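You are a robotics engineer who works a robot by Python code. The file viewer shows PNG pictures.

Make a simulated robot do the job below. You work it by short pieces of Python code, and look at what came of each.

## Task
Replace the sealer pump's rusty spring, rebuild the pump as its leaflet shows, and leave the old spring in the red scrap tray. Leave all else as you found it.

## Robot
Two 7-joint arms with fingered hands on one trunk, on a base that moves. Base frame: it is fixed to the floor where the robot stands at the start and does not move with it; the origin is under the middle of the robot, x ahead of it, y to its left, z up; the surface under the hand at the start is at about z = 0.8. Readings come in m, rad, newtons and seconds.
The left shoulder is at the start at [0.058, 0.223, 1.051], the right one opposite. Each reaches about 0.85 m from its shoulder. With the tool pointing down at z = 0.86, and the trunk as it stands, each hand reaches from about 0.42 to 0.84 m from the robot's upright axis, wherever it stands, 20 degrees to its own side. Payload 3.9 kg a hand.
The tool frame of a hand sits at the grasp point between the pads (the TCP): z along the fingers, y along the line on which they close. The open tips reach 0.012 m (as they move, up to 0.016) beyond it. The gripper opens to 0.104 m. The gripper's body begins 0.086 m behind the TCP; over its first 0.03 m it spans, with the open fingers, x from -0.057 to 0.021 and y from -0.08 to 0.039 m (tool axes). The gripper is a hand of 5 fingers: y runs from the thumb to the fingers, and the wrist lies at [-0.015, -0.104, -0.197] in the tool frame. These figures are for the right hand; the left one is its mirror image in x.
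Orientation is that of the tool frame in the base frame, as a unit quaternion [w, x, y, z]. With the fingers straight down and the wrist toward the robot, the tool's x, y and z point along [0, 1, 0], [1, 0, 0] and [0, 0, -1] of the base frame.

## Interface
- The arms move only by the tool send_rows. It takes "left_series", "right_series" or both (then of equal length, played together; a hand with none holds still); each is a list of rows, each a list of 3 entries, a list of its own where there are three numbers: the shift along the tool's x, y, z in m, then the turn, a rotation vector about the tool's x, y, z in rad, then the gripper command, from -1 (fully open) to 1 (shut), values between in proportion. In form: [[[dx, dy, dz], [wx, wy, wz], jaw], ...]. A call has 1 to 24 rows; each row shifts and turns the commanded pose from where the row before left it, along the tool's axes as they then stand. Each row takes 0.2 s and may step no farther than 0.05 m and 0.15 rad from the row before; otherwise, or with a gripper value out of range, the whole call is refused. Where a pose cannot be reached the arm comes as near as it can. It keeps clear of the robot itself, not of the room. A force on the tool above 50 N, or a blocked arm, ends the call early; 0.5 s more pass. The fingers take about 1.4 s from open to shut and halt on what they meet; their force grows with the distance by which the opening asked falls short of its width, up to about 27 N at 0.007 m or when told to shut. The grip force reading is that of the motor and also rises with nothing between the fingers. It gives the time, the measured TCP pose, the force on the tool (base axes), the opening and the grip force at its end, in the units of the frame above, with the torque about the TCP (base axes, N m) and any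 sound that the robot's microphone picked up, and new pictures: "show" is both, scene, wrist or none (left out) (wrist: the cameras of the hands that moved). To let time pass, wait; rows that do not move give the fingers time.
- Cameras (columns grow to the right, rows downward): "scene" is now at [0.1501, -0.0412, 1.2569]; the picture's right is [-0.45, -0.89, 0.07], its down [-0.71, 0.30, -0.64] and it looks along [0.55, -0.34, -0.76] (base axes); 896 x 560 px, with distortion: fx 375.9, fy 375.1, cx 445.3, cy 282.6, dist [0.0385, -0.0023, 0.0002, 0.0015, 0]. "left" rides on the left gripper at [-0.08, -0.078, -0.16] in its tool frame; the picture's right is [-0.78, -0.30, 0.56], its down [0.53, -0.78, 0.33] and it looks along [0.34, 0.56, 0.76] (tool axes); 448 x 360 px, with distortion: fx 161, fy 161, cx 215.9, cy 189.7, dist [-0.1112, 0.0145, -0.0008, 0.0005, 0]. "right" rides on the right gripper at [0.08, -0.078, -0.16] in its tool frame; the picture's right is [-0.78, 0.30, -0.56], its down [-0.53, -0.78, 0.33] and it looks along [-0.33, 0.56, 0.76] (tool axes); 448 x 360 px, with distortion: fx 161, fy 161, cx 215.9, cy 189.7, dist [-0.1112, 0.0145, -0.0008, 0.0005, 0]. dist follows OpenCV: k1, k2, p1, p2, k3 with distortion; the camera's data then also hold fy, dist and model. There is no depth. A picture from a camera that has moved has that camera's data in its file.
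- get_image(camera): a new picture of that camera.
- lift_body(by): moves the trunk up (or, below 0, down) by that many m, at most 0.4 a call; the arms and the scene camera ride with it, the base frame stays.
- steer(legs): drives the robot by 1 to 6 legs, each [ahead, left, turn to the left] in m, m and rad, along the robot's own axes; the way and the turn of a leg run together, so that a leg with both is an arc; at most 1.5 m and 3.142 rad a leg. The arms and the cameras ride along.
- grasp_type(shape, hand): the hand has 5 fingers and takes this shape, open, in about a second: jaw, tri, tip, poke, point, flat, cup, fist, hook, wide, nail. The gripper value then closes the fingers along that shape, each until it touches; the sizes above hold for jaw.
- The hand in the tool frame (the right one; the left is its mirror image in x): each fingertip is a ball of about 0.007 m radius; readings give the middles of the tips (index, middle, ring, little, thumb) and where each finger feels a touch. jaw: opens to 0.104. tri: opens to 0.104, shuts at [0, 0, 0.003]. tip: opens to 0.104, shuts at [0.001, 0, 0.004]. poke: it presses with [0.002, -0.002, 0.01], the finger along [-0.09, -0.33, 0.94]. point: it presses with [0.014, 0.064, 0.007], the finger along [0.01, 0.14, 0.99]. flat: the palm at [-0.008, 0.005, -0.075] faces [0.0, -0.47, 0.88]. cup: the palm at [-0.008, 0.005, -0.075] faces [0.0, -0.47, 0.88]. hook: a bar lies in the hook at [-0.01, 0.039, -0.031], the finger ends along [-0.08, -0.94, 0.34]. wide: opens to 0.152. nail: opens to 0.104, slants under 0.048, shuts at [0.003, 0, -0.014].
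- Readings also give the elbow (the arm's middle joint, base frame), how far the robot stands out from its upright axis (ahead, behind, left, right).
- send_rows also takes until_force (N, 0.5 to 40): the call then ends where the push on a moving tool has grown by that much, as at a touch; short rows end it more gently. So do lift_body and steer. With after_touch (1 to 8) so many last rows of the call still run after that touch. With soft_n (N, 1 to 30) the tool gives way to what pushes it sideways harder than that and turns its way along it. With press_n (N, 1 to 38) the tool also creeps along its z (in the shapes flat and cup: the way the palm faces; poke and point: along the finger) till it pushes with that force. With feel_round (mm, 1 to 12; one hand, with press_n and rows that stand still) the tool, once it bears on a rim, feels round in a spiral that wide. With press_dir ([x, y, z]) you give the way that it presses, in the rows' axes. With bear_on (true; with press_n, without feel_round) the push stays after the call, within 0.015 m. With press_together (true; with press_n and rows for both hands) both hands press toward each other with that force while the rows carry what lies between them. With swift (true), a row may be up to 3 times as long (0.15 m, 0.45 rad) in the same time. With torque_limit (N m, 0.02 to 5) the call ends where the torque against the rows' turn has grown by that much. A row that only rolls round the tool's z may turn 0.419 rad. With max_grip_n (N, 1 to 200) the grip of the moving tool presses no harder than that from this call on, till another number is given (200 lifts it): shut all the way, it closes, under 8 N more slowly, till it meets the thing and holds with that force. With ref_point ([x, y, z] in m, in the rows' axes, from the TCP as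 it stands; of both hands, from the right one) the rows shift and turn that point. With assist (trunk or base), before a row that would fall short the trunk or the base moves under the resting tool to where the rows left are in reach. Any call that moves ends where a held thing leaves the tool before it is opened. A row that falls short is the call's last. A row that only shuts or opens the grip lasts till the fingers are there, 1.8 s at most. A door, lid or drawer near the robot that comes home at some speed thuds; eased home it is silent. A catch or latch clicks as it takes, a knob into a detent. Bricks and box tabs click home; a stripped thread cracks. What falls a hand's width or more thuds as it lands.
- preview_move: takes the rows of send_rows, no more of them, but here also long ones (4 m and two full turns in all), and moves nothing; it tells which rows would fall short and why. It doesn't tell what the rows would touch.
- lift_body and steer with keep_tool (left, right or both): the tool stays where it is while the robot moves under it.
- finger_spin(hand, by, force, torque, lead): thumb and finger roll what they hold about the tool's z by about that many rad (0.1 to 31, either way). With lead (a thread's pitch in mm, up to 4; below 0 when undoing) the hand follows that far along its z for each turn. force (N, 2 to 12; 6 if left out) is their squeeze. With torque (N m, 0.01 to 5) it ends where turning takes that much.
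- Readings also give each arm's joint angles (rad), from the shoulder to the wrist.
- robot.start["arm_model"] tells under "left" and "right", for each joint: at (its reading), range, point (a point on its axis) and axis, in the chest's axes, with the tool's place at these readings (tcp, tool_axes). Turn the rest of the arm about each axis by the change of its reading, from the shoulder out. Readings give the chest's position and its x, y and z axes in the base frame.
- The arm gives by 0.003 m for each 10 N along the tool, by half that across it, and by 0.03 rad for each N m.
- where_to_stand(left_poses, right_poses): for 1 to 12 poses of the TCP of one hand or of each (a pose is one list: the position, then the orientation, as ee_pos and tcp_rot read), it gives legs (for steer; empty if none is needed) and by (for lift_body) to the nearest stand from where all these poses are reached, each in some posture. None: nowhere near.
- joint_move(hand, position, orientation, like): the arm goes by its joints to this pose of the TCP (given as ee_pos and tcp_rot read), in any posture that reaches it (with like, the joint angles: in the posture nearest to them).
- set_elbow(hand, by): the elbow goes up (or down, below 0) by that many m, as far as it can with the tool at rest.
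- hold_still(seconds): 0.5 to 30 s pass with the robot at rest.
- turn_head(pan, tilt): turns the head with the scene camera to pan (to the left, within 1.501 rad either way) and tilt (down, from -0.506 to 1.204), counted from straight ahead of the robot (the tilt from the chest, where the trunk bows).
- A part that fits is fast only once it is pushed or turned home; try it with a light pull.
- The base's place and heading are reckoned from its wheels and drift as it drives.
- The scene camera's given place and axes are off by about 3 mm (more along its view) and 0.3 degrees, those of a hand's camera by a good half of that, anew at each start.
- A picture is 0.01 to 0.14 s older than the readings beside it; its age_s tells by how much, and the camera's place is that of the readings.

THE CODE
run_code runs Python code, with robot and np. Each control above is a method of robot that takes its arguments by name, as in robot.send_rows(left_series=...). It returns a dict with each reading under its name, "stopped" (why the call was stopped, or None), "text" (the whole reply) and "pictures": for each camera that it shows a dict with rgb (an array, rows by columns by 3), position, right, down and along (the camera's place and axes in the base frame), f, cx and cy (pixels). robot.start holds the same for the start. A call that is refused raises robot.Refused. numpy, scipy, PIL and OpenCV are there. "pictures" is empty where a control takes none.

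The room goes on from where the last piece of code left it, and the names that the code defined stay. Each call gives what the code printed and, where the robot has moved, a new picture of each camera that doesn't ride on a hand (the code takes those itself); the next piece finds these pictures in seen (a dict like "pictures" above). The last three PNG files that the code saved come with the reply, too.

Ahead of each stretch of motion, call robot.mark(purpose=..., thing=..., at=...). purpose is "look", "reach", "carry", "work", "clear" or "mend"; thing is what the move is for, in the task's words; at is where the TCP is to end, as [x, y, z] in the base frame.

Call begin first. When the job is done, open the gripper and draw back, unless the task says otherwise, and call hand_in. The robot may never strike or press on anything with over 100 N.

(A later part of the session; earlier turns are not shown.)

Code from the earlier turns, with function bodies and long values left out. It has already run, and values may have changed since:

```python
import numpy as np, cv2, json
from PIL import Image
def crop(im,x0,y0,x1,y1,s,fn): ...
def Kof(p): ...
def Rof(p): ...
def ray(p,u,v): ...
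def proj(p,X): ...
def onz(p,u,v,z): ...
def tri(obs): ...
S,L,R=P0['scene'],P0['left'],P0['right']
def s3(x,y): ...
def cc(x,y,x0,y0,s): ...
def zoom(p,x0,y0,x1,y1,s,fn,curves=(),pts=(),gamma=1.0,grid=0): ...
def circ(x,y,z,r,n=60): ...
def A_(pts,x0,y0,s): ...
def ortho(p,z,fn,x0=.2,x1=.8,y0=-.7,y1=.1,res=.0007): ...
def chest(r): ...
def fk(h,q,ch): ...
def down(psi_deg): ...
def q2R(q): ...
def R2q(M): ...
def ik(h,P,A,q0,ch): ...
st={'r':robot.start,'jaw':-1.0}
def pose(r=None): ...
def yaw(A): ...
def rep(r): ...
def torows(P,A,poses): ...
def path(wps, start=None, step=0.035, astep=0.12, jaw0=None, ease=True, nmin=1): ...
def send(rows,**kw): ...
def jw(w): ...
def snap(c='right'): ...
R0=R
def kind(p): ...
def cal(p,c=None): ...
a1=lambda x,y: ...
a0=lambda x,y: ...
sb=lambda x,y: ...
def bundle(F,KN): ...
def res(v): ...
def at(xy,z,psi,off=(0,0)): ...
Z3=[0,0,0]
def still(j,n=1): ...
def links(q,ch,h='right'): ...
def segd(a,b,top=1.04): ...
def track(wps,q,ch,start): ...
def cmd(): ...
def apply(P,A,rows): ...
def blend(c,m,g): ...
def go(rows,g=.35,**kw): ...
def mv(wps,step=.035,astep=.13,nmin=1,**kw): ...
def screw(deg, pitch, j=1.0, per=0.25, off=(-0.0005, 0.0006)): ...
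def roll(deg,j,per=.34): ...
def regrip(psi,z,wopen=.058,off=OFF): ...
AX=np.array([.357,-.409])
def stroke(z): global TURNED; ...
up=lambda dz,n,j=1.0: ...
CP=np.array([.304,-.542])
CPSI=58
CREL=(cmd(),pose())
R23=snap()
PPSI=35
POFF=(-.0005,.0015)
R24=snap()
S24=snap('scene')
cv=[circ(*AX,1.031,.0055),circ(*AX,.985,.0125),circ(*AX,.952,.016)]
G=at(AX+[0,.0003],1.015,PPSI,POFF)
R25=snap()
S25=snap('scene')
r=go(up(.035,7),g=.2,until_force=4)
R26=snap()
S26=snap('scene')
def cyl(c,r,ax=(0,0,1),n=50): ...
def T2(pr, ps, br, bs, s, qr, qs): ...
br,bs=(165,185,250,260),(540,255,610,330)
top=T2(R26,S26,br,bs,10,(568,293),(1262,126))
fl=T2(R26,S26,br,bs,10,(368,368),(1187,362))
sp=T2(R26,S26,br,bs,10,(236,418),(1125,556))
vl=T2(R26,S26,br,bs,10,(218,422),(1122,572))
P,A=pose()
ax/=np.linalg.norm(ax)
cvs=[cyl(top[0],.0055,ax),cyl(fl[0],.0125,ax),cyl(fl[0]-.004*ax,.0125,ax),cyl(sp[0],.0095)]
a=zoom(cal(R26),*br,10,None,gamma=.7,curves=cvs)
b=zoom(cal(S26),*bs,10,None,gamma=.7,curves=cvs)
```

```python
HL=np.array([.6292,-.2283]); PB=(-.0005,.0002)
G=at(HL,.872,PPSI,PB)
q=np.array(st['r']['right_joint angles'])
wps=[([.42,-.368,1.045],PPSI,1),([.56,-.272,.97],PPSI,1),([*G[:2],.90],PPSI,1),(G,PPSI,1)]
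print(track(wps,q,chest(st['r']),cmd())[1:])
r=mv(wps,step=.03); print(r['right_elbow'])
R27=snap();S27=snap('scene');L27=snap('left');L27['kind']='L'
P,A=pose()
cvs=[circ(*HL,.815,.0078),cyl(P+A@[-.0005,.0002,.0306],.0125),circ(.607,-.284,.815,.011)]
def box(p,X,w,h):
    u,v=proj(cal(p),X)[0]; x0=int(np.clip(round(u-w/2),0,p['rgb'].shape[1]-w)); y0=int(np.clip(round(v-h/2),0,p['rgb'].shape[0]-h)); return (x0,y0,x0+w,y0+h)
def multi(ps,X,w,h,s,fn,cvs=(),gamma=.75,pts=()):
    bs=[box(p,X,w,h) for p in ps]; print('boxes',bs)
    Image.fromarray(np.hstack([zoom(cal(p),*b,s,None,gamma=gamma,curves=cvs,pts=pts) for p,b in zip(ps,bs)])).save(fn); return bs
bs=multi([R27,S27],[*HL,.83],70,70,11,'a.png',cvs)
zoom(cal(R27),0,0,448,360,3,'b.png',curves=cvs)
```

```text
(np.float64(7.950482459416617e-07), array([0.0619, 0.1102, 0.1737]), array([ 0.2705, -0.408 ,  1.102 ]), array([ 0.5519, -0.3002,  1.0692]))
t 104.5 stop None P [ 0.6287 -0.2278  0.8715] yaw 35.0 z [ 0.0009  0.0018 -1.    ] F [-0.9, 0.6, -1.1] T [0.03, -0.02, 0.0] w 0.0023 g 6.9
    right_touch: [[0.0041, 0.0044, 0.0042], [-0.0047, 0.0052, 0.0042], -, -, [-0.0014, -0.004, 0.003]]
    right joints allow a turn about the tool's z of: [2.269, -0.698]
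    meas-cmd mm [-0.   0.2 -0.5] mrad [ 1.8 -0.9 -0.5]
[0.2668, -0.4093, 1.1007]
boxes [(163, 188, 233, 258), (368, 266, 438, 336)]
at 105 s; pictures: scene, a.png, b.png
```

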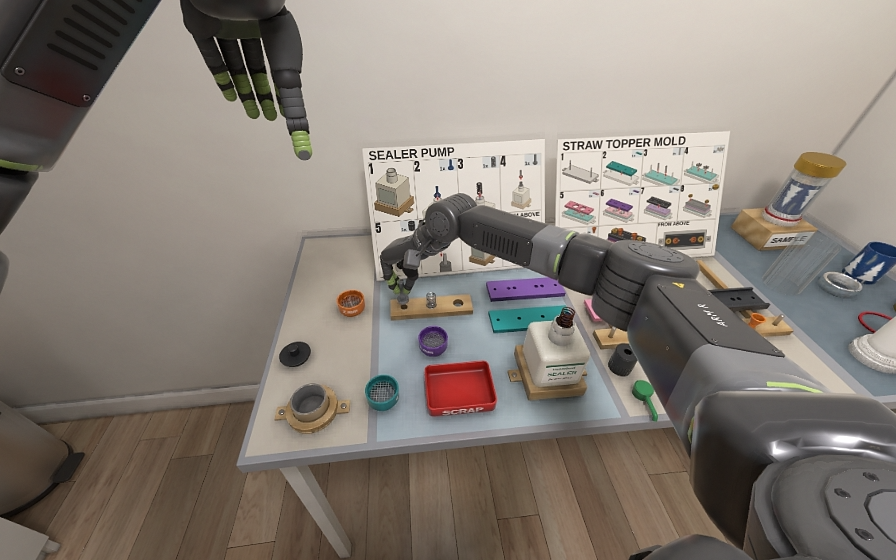

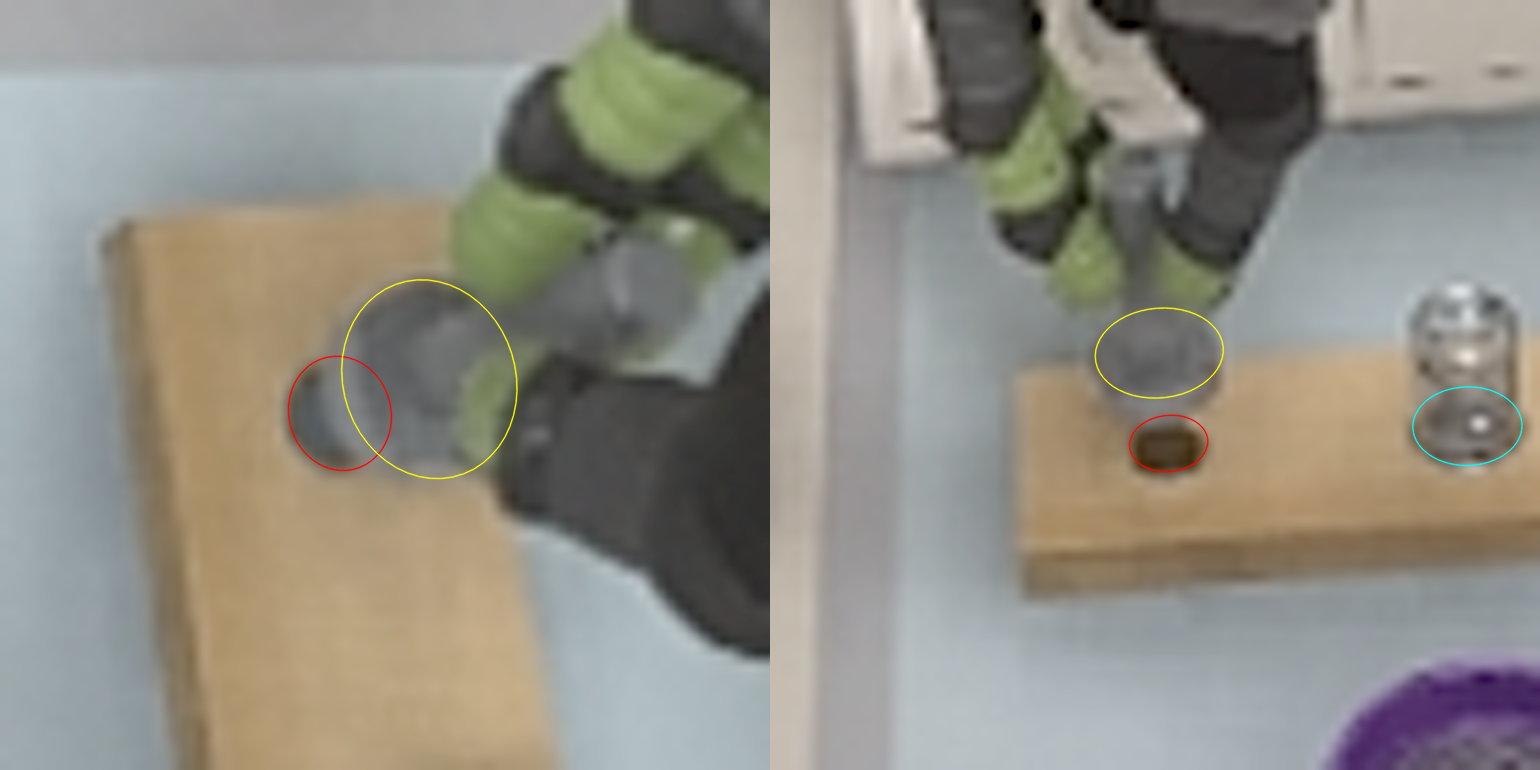

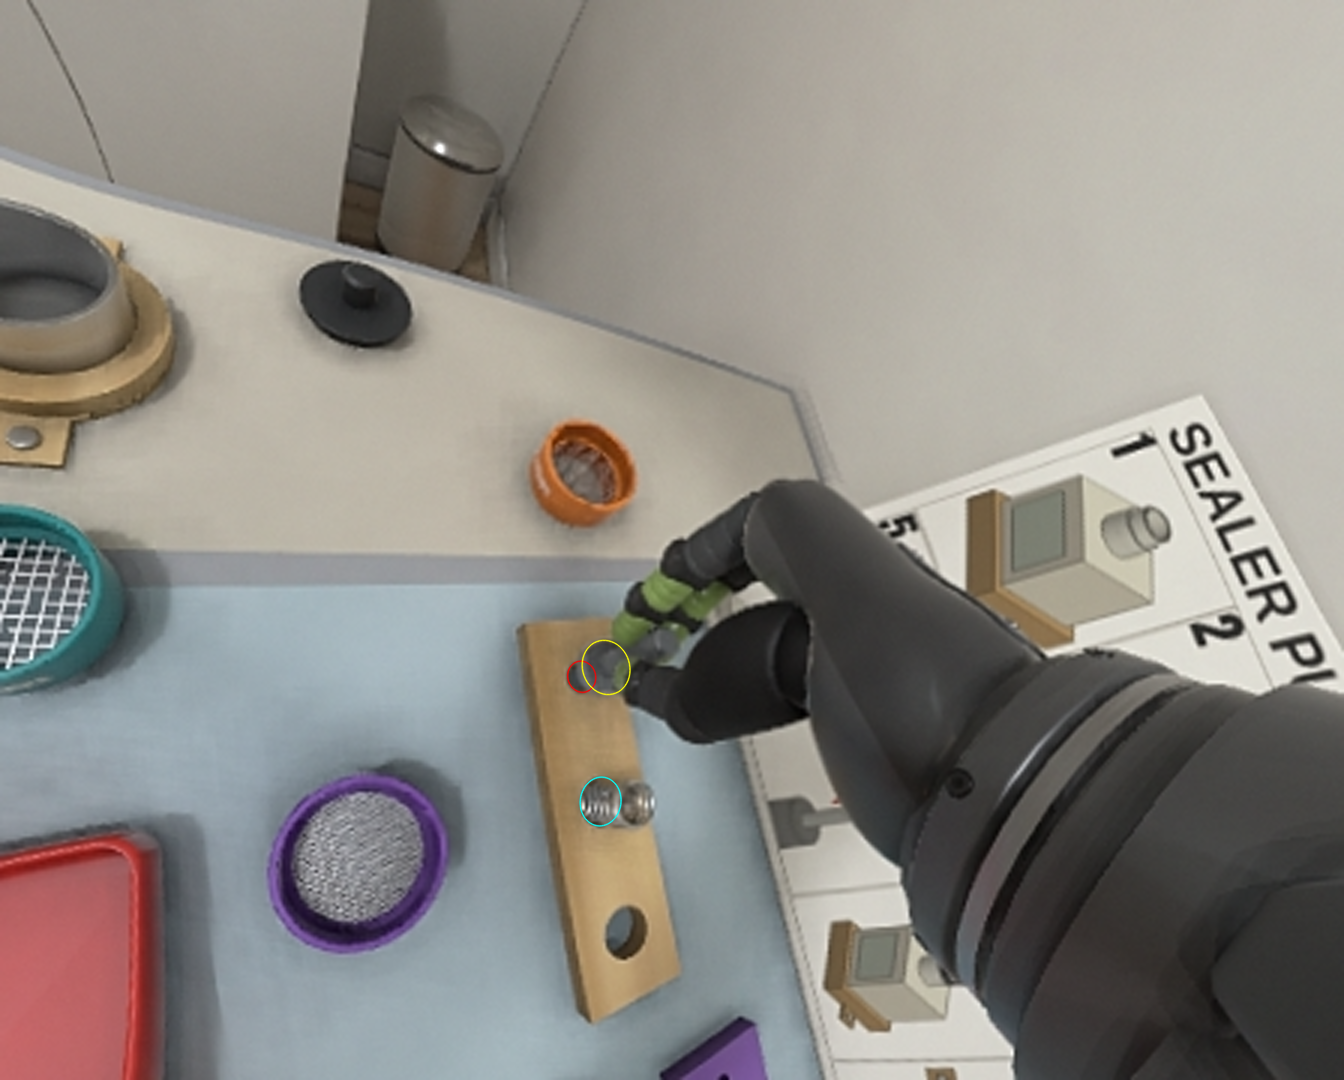

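```python
r=go([[[0,0,.003],Z3,1.0]]*9,until_force=2.2)
R28=snap();S28=snap('scene')
cvs=[circ(*HL,.815,.0125),circ(*HL,.82,.0125),circ(*HL,.8665,.0055)]
bs=multi([R28,S28],[*HL,.83],70,70,11,'a.png',cvs)
```

```text
t 106.8 stop stopped in row 9 (right hand): the force on the tool changed by as much as was asked; the commanded pose now lies on the row's line, as far along as the tool got P [ 0.6302 -0.2284  0.8536] yaw 35.0 z [-0.0018  0.0009 -1.    ] F [0.1, -0.2, -0.6] T [0.01, 0.02, 0.01] w 0.0037 g 8.2
    right_touch: [[0.0039, 0.0053, 0.0038], [-0.0053, 0.0055, 0.0042], -, -, [-0.0012, -0.0038, 0.0033]]
    right joints allow a turn about the tool's z of: [2.269, -0.698]
    stopped in row 9 (right hand): the force on the tool changed by as much as was asked; the commanded pose now lies on the row's line, as far along as the tool got
boxes [(169, 185, 239, 255), (368, 266, 438, 336)]
at 107 s; pictures: scene, a.png
```

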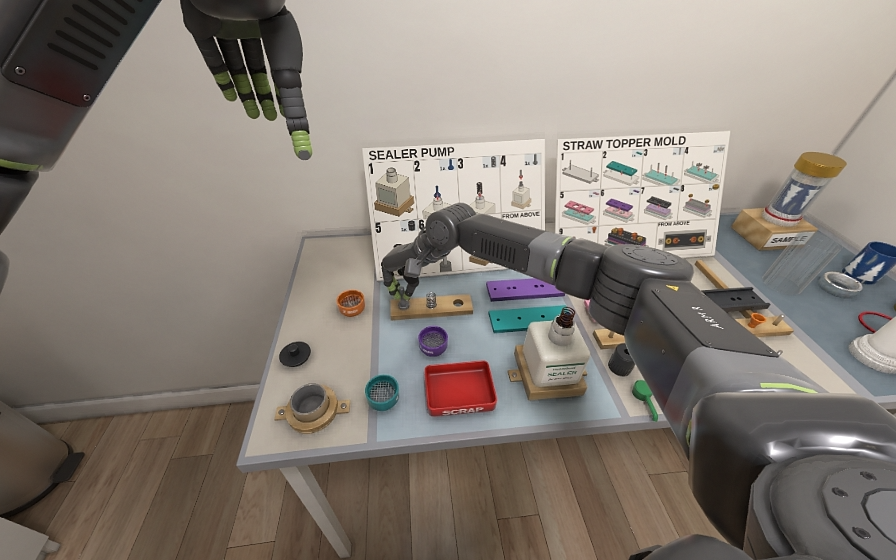

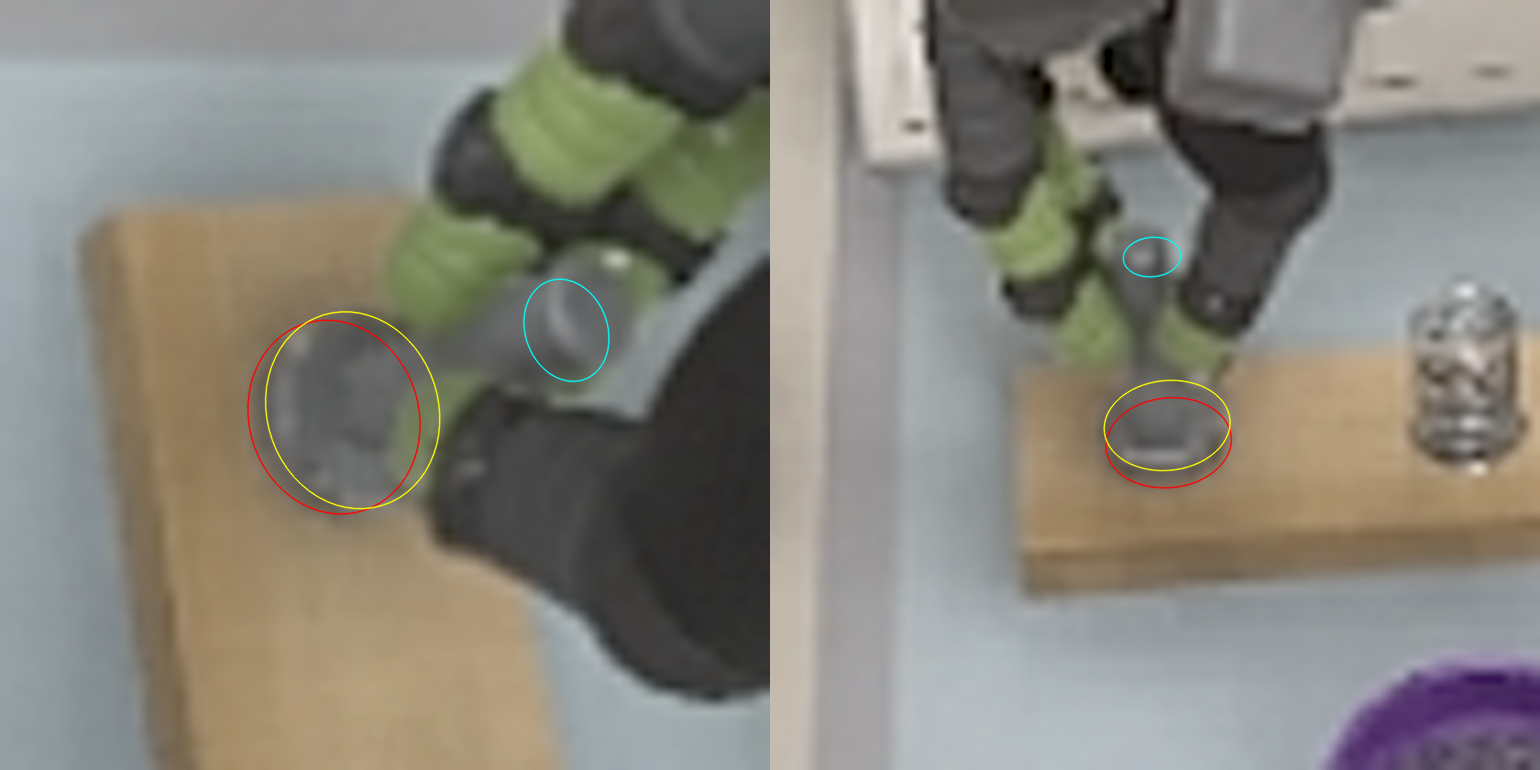

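```python
robot.mark(purpose='clear',thing='pump plunger',at=[*HL,.89])
r=go([[[0,0,.001],Z3,1.0]]+still(jw(.03)),g=.3)
PREL=(cmd(),pose())
r=mv([([*cmd()[0][:2],.888],PPSI,jw(.034))],step=.02)
R29=snap();S29=snap('scene')
bs=multi([R29,S29],[*HL,.84],70,70,11,'a.png',[circ(*HL,.816,.0125),circ(*HL,.8685,.0055)])
```

```text
t 108.7 stop None P [ 0.6296 -0.2275  0.8515] yaw 35.0 z [ 0.0009  0.0018 -1.    ] F [0.0, -0.4, 0.5] T [0.03, 0.0, -0.01] w 0.0305 g 0.0
    right joints allow a turn about the tool's z of: [2.094, -0.698]
    meas-cmd mm [ 0.1  0.7 -1.1] mrad [ 1.  -1.6 -0.1]
t 109.7 stop None P [ 0.6283 -0.2288  0.8868] yaw 35.1 z [-0.0028 -0.0053 -1.    ] F [0.4, 0.4, 0.0] T [0.04, -0.01, 0.0] w 0.0336 g 0.1
    right joints allow a turn about the tool's z of: [2.269, -0.698]
    meas-cmd mm [-1.2 -0.8 -1.2] mrad [-5.3  2.8  1.3]
boxes [(160, 189, 230, 259), (368, 263, 438, 333)]
at 110 s; pictures: scene, a.png
```

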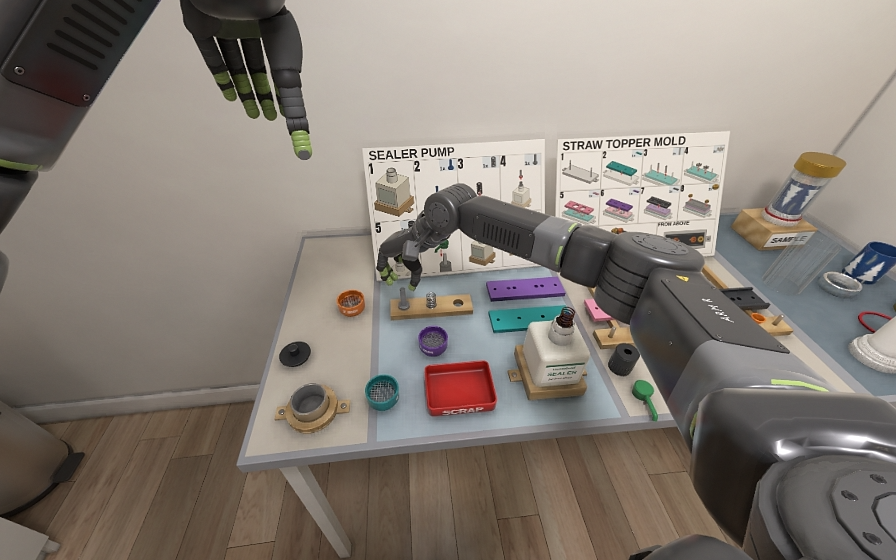

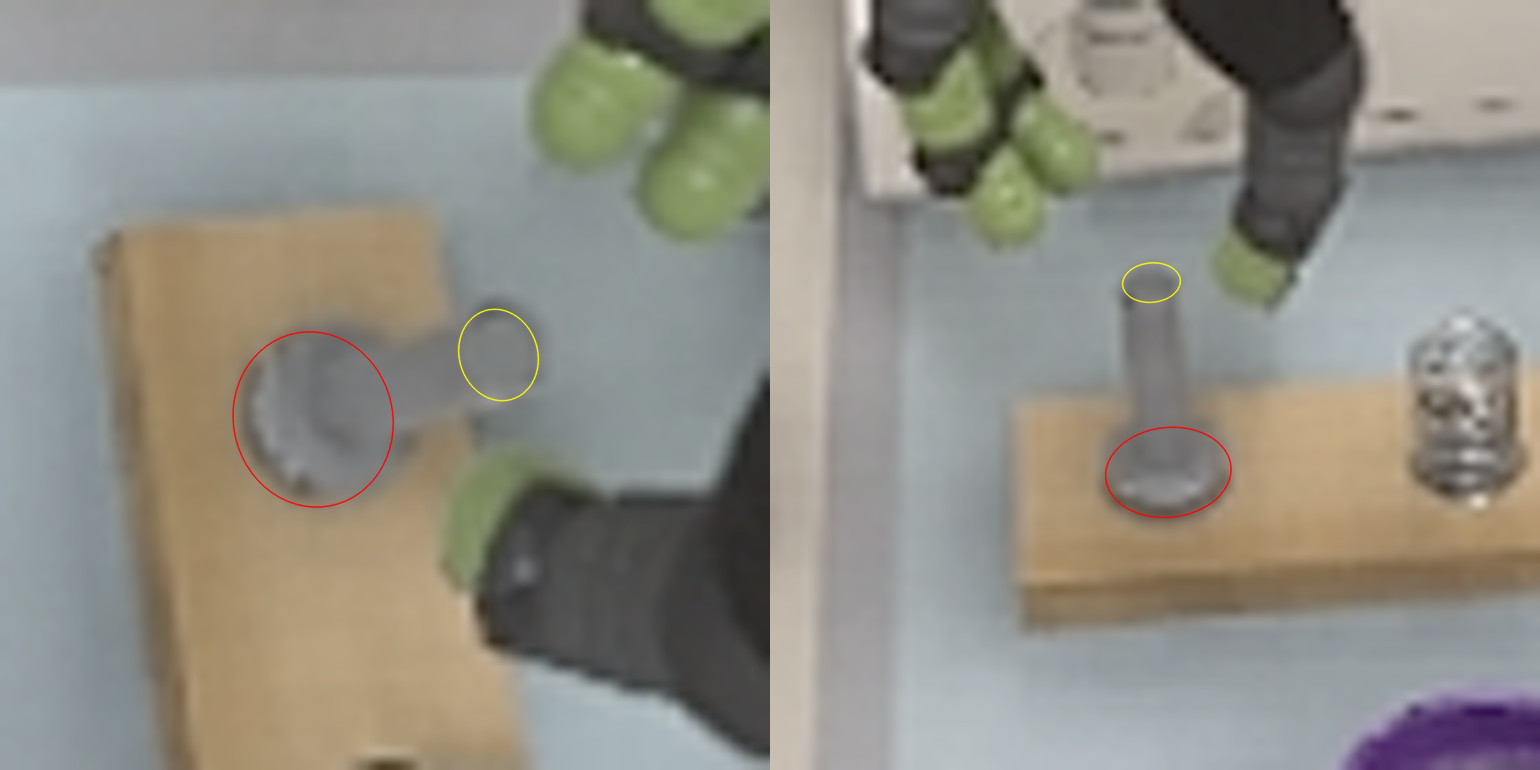

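```python
SPSI=20; SOFF=(-.0003,.0008); OS=np.array([.3566,-.4088])
G=at(OS,.973,SPSI,SOFF)
robot.mark(purpose='reach',thing='rusty spring',at=G.tolist())
r=mv([([.60,-.245,.93],33,jw(.036)),([.48,-.325,1.005],26,jw(.04)),([.375,-.396,1.02],SPSI,jw(.04)),([*G[:2],1.0],SPSI,jw(.04))],step=.035)
R30=snap();S30=snap('scene')
cvs=[circ(*OS,.977,.01),circ(*AX,.952,.016)]
bs=multi([R30,S30],[*OS,.97],60,60,12,'a.png',cvs)
```

```text
t 112.8 stop None P [ 0.3544 -0.409   0.9993] yaw 20.0 z [-0.0028 -0.0005 -1.    ] F [0.5, -0.3, -0.2] T [0.01, 0.0, 0.0] w 0.0394 g 0.0
    right joints allow a turn about the tool's z of: [2.618, -3.142]
    meas-cmd mm [-1.3 -0.2 -0.7] mrad [-0.5  2.8 -0.9]
boxes [(173, 191, 233, 251), (535, 282, 595, 342)]
at 113 s; pictures: scene, a.png
```

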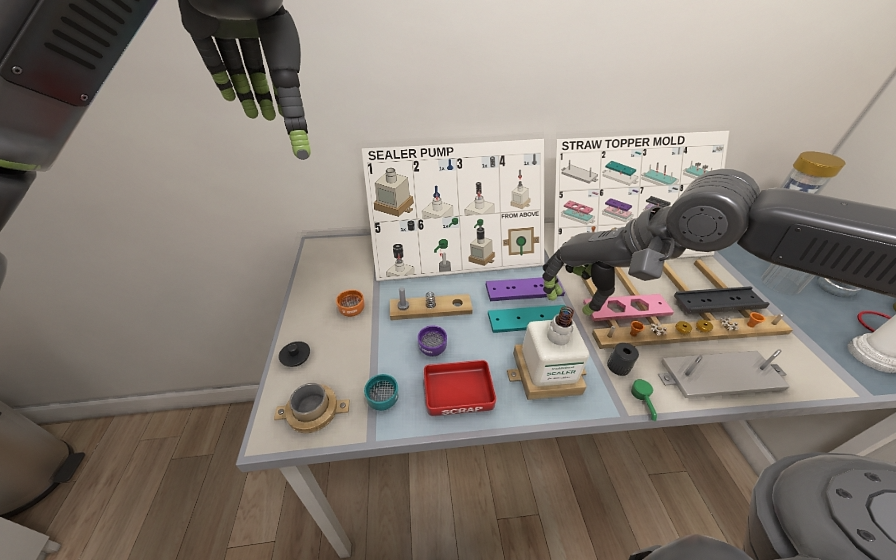

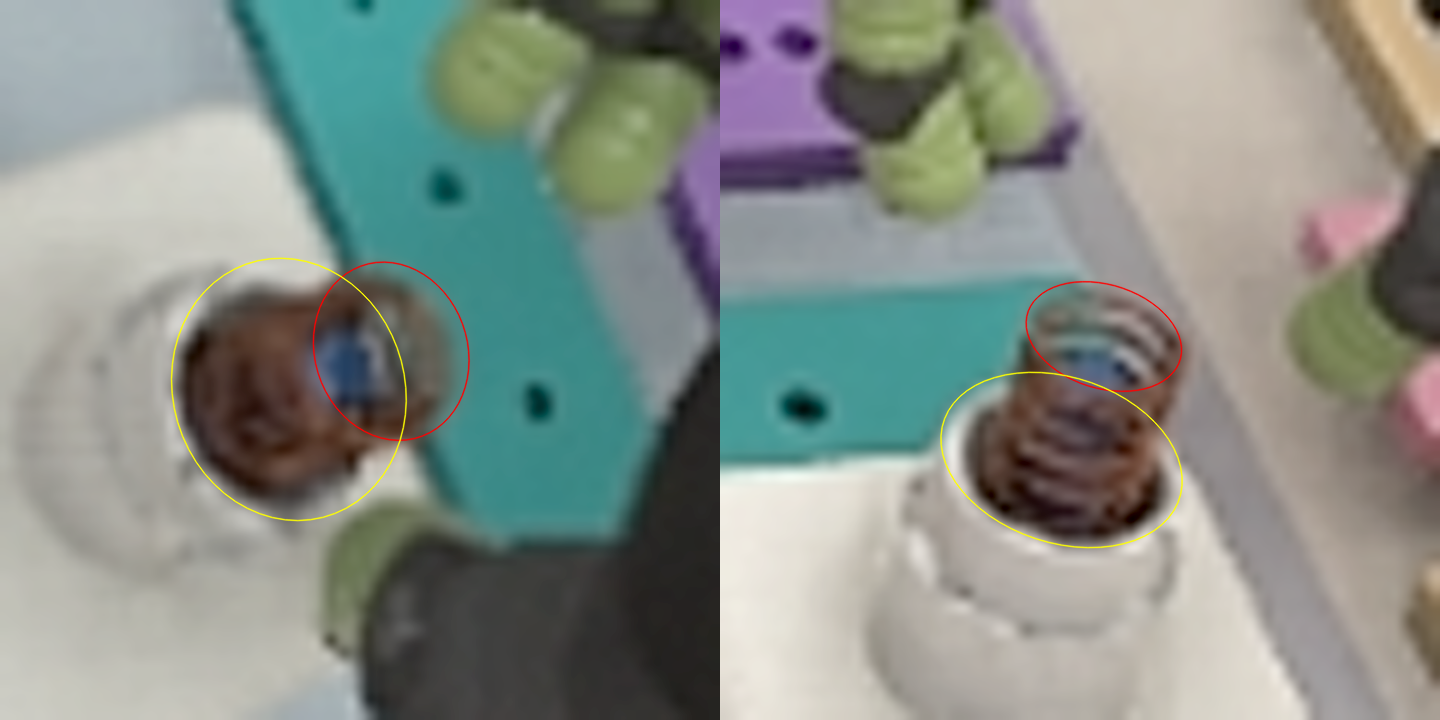

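```python
G=at(OS,.9705,SPSI,SOFF)
r=mv([(G,SPSI,jw(.034))],step=.012)
r=go(still(1.0)+still(1.0,2),g=.2,max_grip_n=8); print(r['right_fingertips'])
SG=(cmd(),pose()); R31=snap();S31=snap('scene')
robot.mark(purpose='carry',thing='rusty spring',at=[.40,-.235,.845])
r=go(up(.03,6),g=.2,until_force=3.5)
R32=snap();S32=snap('scene')
if not r['stopped']: r=go(up(.035,4),g=.2)
R33=snap();S33=snap('scene')
bs=multi([R32,S32],[*OS,.98],70,70,11,'a.png',cvs[1:])
bs=multi([R33,S33],[*OS,.995],80,80,10,'b.png',cvs[1:])
```

```text
t 113.9 stop None P [ 0.3562 -0.407   0.9693] yaw 20.0 z [-0.0028 -0.0005 -1.    ] F [0.2, -0.4, -0.5] T [0.03, 0.01, 0.0] w 0.0347 g 0.0
    right joints allow a turn about the tool's z of: [2.443, -3.142]
    meas-cmd mm [ 0.5  1.8 -1.2] mrad [-0.5  2.8 -0.9]
t 115.7 stop None P [ 0.3561 -0.407   0.9695] yaw 20.0 z [-0.0028 -0.0005 -1.    ] F [-0.7, 0.4, 0.7] T [-0.02, -0.04, 0.02] w 0.0146 g 5.5
    right_mean force: [0.02, 0.0, 0.04]
    right_touch: [[0.0055, 0.0072, 0.0037], [-0.0057, 0.0085, 0.0037], -, -, [0.0012, -0.0118, 0.0025]]
    right joints allow a turn about the tool's z of: [2.443, -3.142]
    meas-cmd mm [ 0.2  1.2 -0.6] mrad [-0.3  1.8 -0.6]
[[0.0084, 0.0128, 0.0034], [-0.0093, 0.0115, 0.0038], [-0.0247, -0.0071, -0.0597], [-0.0353, -0.0086, -0.0651], [0.0, -0.016, 0.0027]]
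t 117.4 stop None P [ 0.3556 -0.4082  1.0002] yaw 20.0 z [-0.0028 -0.0005 -1.    ] F [1.2, -0.6, -0.6] T [-0.01, -0.02, 0.0] w 0.0147 g 7.3
    right_touch: [[0.0063, 0.0073, 0.0041], [-0.0061, 0.0084, 0.0043], -, -, [0.0001, -0.0127, 0.0028]]
    right joints allow a turn about the tool's z of: [2.618, -3.142]
    meas-cmd mm [-0.3 -0.3  0.2] mrad [-0.3  1.4 -0.5]
t 118.6 stop None P [ 0.3553 -0.4077  1.0361] yaw 20.0 z [ 0.  0. -1.] F [-0.1, 0.0, 0.0] T [-0.01, 0.01, -0.06] w 0.0147 g 7.7
    right_touch: [[0.0057, 0.0074, 0.0034], [-0.0054, 0.0082, 0.0047], -, -, [0.0, -0.0119, 0.0029]]
    right joints allow a turn about the tool's z of: [1.571, -3.142]
    meas-cmd mm [-0.6  0.3  1.1] mrad [ 0.3 -1.6 -0.4]
boxes [(170, 185, 240, 255), (532, 273, 602, 343)]
boxes [(159, 183, 239, 263), (529, 262, 609, 342)]
at 119 s; pictures: scene, a.png, b.png
```

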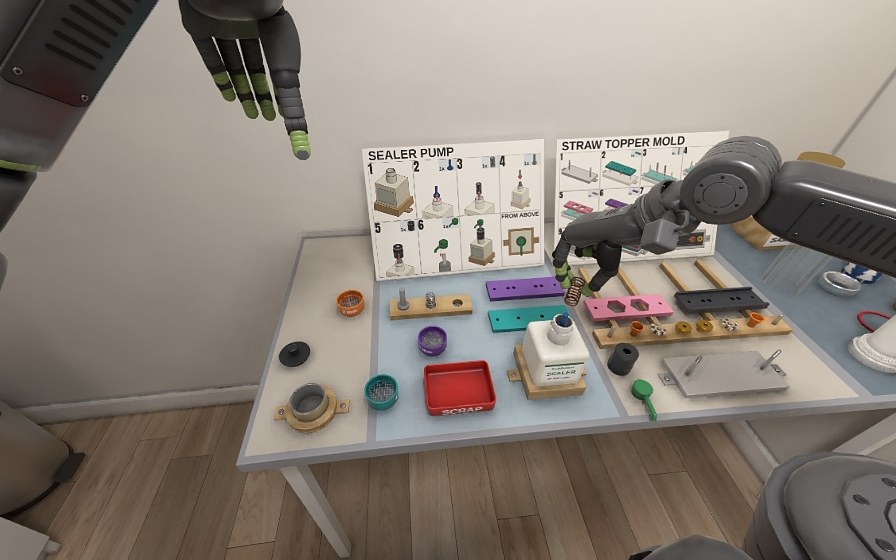

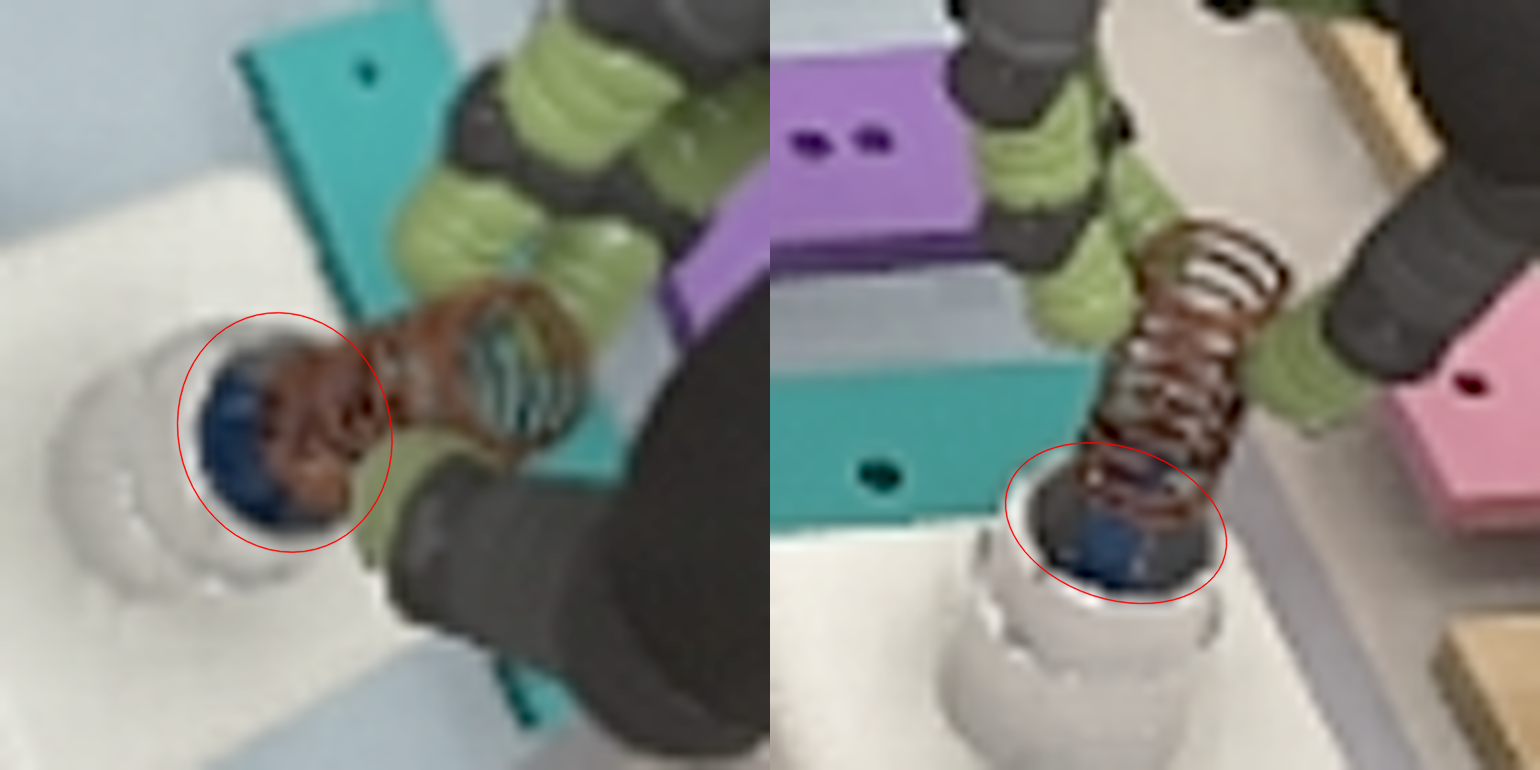

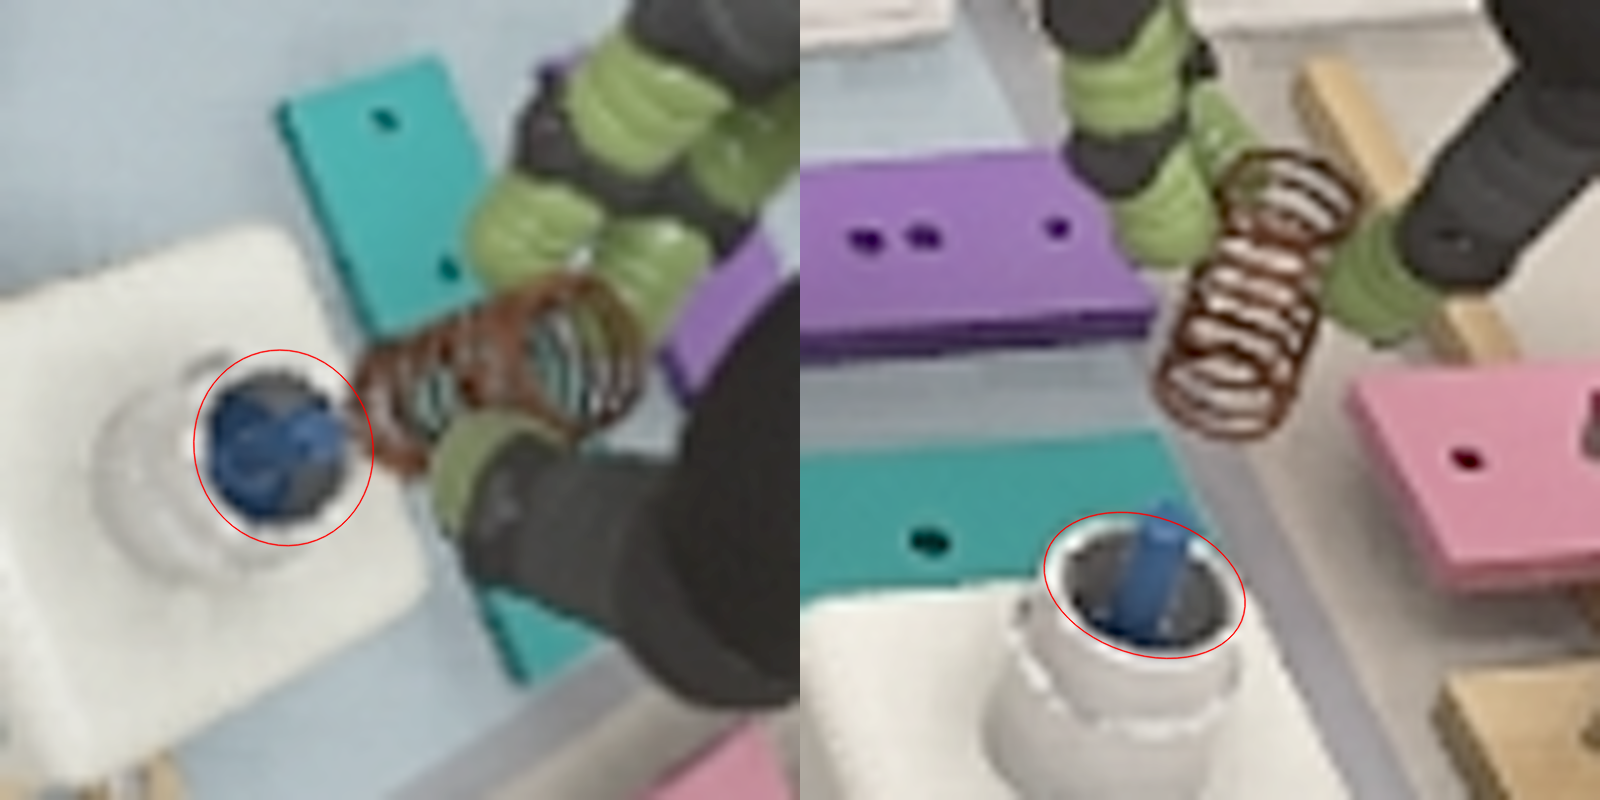

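```python
t=T2(R33,S33,*bs,10,(572,355),(1292,197)); b=T2(R33,S33,*bs,10,(418,408),(1222,395)); v=T2(R33,S33,*bs,10,(322,430),(1168,525)); n=T2(R33,S33,*bs,10,(278,446),(1146,587))
P,A=pose(); print('top',t,A.T@(t[0]-P)); print('bot',b,A.T@(b[0]-P)); print('valve',v); print('neck',n)
tc=[tri([(cal(S),*cc(*a,360,180,6)),(cal(R0),*s3(*b_)),(cal(L),*s3(*c))]) for a,b_,c in [((395,652),(358,545),(993,690)),((850,634),(434,635),(1163,675)),((935,925),(362,690),(1200,797)),((420,958),(279,594),(1013,808))]]
for x in tc: print(x)
TC=np.mean([x[0] for x in tc],0); print(TC)
NS=np.array([.607,-.284])
cvs=[circ(*NS,.816,.011),circ(*NS,.845,.0098)]
bs2=multi([R27,R29,S],[*NS,.83],40,40,13,'a.png',cvs)
```

```text
top (array([ 0.3533, -0.4084,  1.0415]), [array([ 0.1, -0.1]), array([0.1, 0.1])]) [ 0.     -0.0021 -0.0054]
bot (array([ 0.3554, -0.4098,  0.9979]), [array([-0.2,  0.2]), array([-0.2, -0.2])]) [-0.002  -0.0006  0.0382]
valve (array([ 0.356 , -0.4083,  0.968 ]), [array([-0.1,  0.2]), array([-0.2, -0.2])])
neck (array([ 0.3554, -0.4078,  0.9533]), [array([ 0., -0.]), array([0., 0.])])
(array([ 0.4596, -0.2029,  0.8224]), [array([0.2, 1. ]), array([ 1.1, -0.9]), array([0.3, 1.1])])
(array([ 0.4152, -0.3084,  0.8292]), [array([1.3, 0.8]), array([-0. , -0.7]), array([-0.1, -0. ])])
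(array([ 0.3375, -0.2794,  0.8282]), [array([-0.4,  0.2]), array([-0.4, -0. ]), array([ 0.7, -0.4])])
(array([ 0.3789, -0.1715,  0.8213]), [array([0. , 1.2]), array([-0.6, -0.9]), array([ 1.2, -0.6])])
[ 0.3978 -0.2405  0.8253]
boxes [(185, 247, 225, 287), (178, 247, 218, 287), (413, 192, 453, 232)]
at 119 s; pictures: a.png
```

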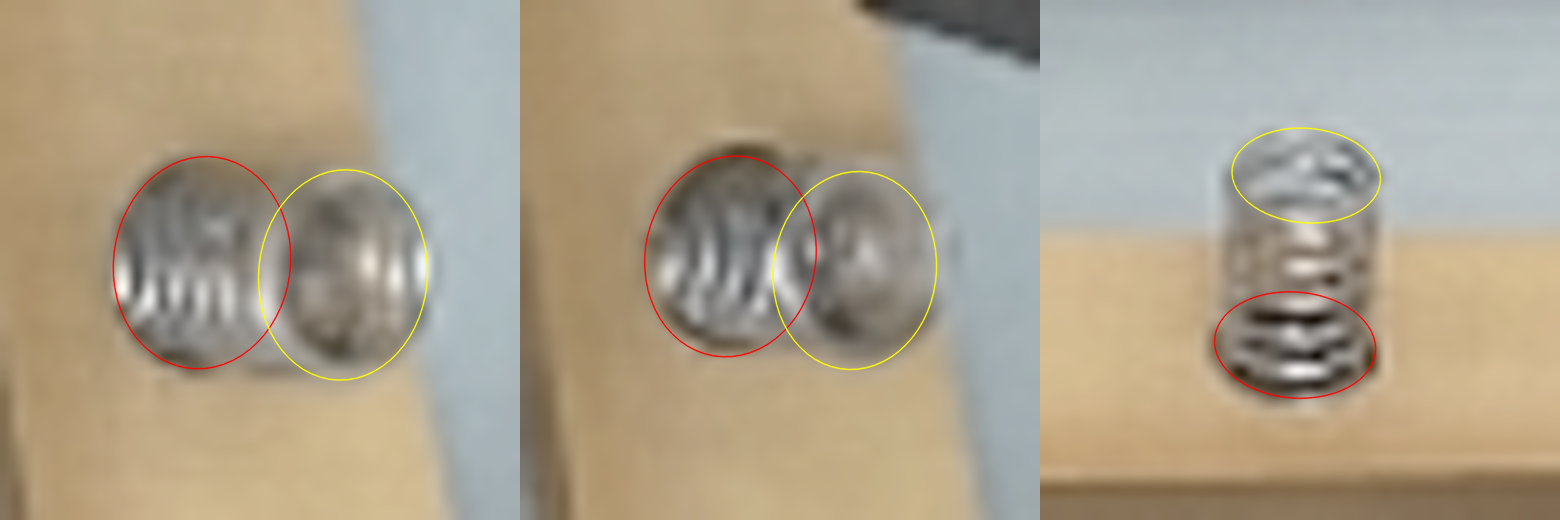

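```python
TP=np.array([.398,-.240])
wps=[([.368,-.36,1.035],SPSI,1),([.392,-.265,.96],SPSI-4,1),([*TP,.89],SPSI-5,1),([*TP,.853],SPSI-5,1)]
print(track(wps,np.array(st['r']['right_joint angles']),chest(st['r']),cmd())[1:])
r=mv(wps,step=.03)
r=go([[[0,0,.003],Z3,1.0]]*6,until_force=2.0)
R34=snap();S34=snap('scene')
bs=multi([R34,S34],[*TP,.82],110,110,7,'a.png')
```

```text
(np.float64(1.634465232886133e-06), array([0.1226, 0.0957, 0.1396]), array([ 0.1294, -0.5213,  1.1201]), array([ 0.301 , -0.2815,  1.0502]))
t 121.3 stop None P [ 0.4019 -0.2388  0.8521] yaw 14.9 z [ 0.0016 -0.0012 -1.    ] F [-0.5, -0.3, -0.9] T [0.0, -0.01, -0.01] w 0.013 g 8.1
    right_touch: [[0.0053, 0.0061, 0.004], [-0.0061, 0.0077, 0.0051], -, -, [-0.0003, -0.012, 0.0029]]
    right joints allow a turn about the tool's z of: [2.094, -3.84]
    meas-cmd mm [ 3.9  1.2 -0.9] mrad [-1.2 -1.6 -2.4]
t 122.9 stop stopped in row 6 (right hand): the force on the tool changed by as much as was asked; the commanded pose now lies on the row's line, as far along as the tool got P [ 0.3985 -0.2408  0.8432] yaw 15.0 z [ 0.0016 -0.0012 -1.    ] F [-0.3, 0.1, -0.1] T [0.0, 0.02, -0.01] w 0.0137 g 8.0
    right_touch: [[0.0053, 0.0067, 0.0039], [-0.007, 0.0079, 0.0036], -, -, [0.0001, -0.0126, 0.0028]]
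    right joints allow a turn about the tool's z of: [2.094, -3.84]
    stopped in row 6 (right hand): the force on the tool changed by as much as was asked; the commanded pose now lies on the row's line, as far along as the tool got
boxes [(149, 166, 259, 276), (403, 331, 513, 441)]
at 123 s; pictures: scene, a.png
```

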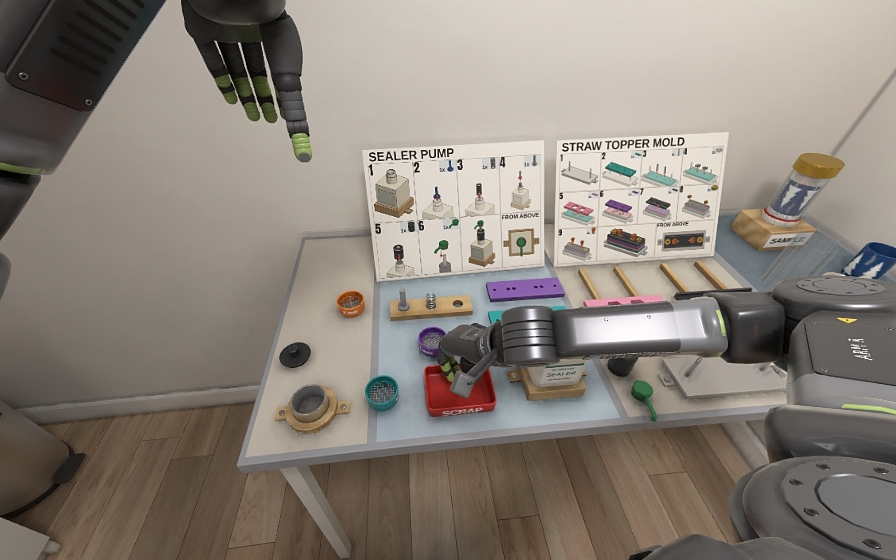

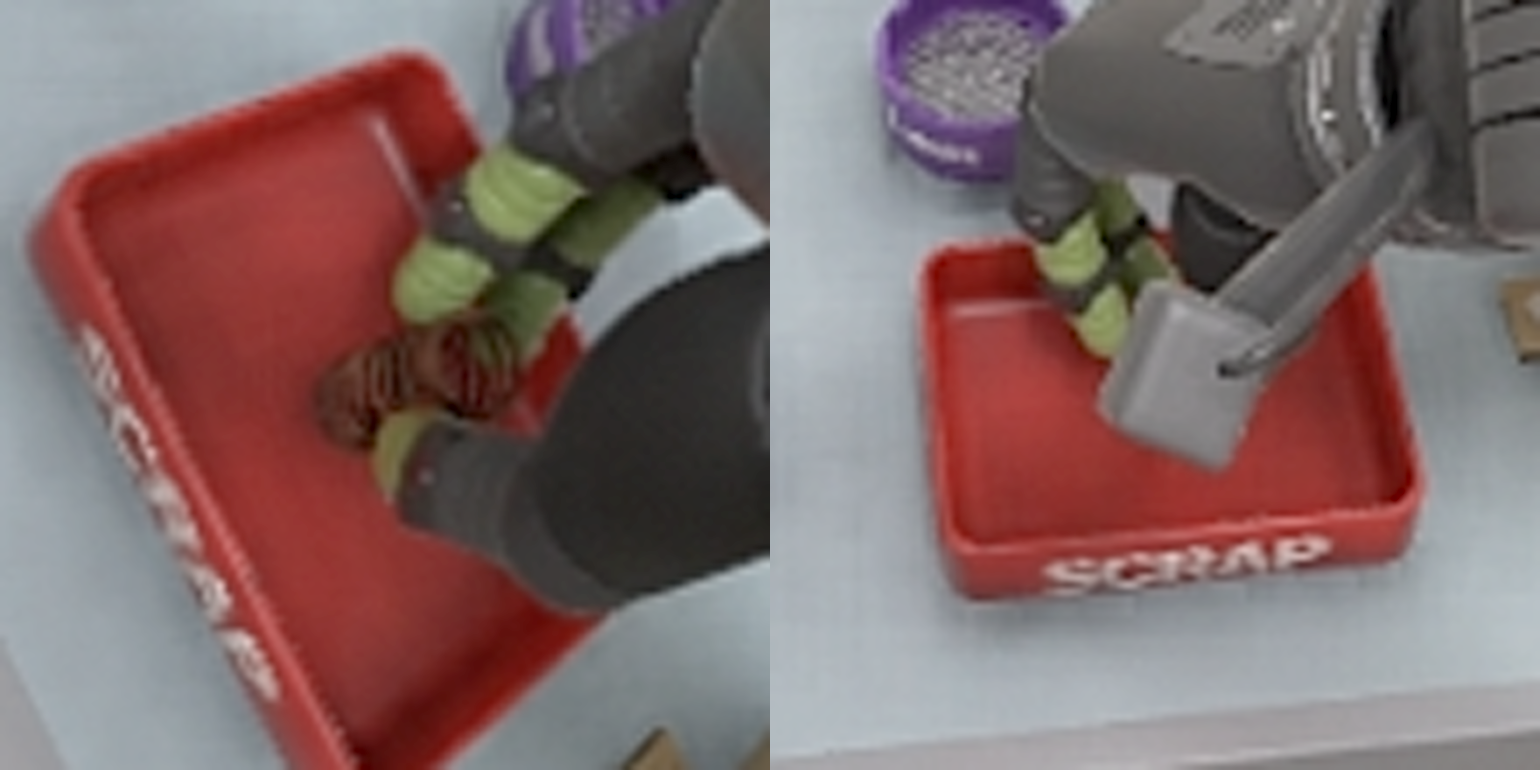

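```python
robot.mark(purpose='clear',thing='rusty spring',at=[*TP,.875])
r=go(still(jw(.04)),g=.3)
G=at(NS,.868,SPSI,(0,-.001))
wps=[([*cmd()[0][:2],.872],15,jw(.04)),([.44,-.25,.90],16,jw(.04)),([.575,-.278,.90],SPSI,jw(.04)),(G,SPSI,jw(.04))]
print(track(wps,np.array(st['r']['right_joint angles']),chest(st['r']),cmd())[1:])
robot.mark(purpose='reach',thing='new spring',at=[*G[:2],.839])
r=mv(wps,step=.03)
R35=snap();S35=snap('scene')
cvs=[circ(*NS,.816,.011),circ(*NS,.845,.0098)]
bs=multi([R35,S35],[*NS,.835],60,60,12,'a.png',cvs)
multi([R35,S35],[*TP,.82],110,110,6,'b.png')
```

```text
t 124.4 stop None P [ 0.3984 -0.2407  0.8431] yaw 15.0 z [ 0.0016 -0.0012 -1.    ] F [-0.2, 0.3, 0.4] T [-0.01, 0.03, -0.01] w 0.0389 g 0.1
    right_mean force: [-0.17, 0.06, 0.2]
    right joints allow a turn about the tool's z of: [2.094, -3.84]
    meas-cmd mm [-0.5 -0.5 -0.1] mrad [-0.4 -0.5  0. ]
(np.float64(3.0173579695229154e-06), array([0.0512, 0.1232, 0.1232]), array([ 0.2374, -0.447 ,  1.1089]), array([ 0.515 , -0.3335,  1.0652]))
t 127.0 stop None P [ 0.6091 -0.2844  0.8675] yaw 20.0 z [-0.0033  0.0023 -1.    ] F [-0.2, 0.2, 0.8] T [0.0, -0.02, -0.02] w 0.039 g 0.0
    right joints allow a turn about the tool's z of: [2.269, -1.047]
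    meas-cmd mm [ 1.2 -0.7 -0.5] mrad [2.3 3.3 0.8]
boxes [(171, 193, 231, 253), (401, 269, 461, 329)]
boxes [(0, 250, 110, 360), (403, 331, 513, 441)]
at 127 s; pictures: scene, a.png, b.png
```

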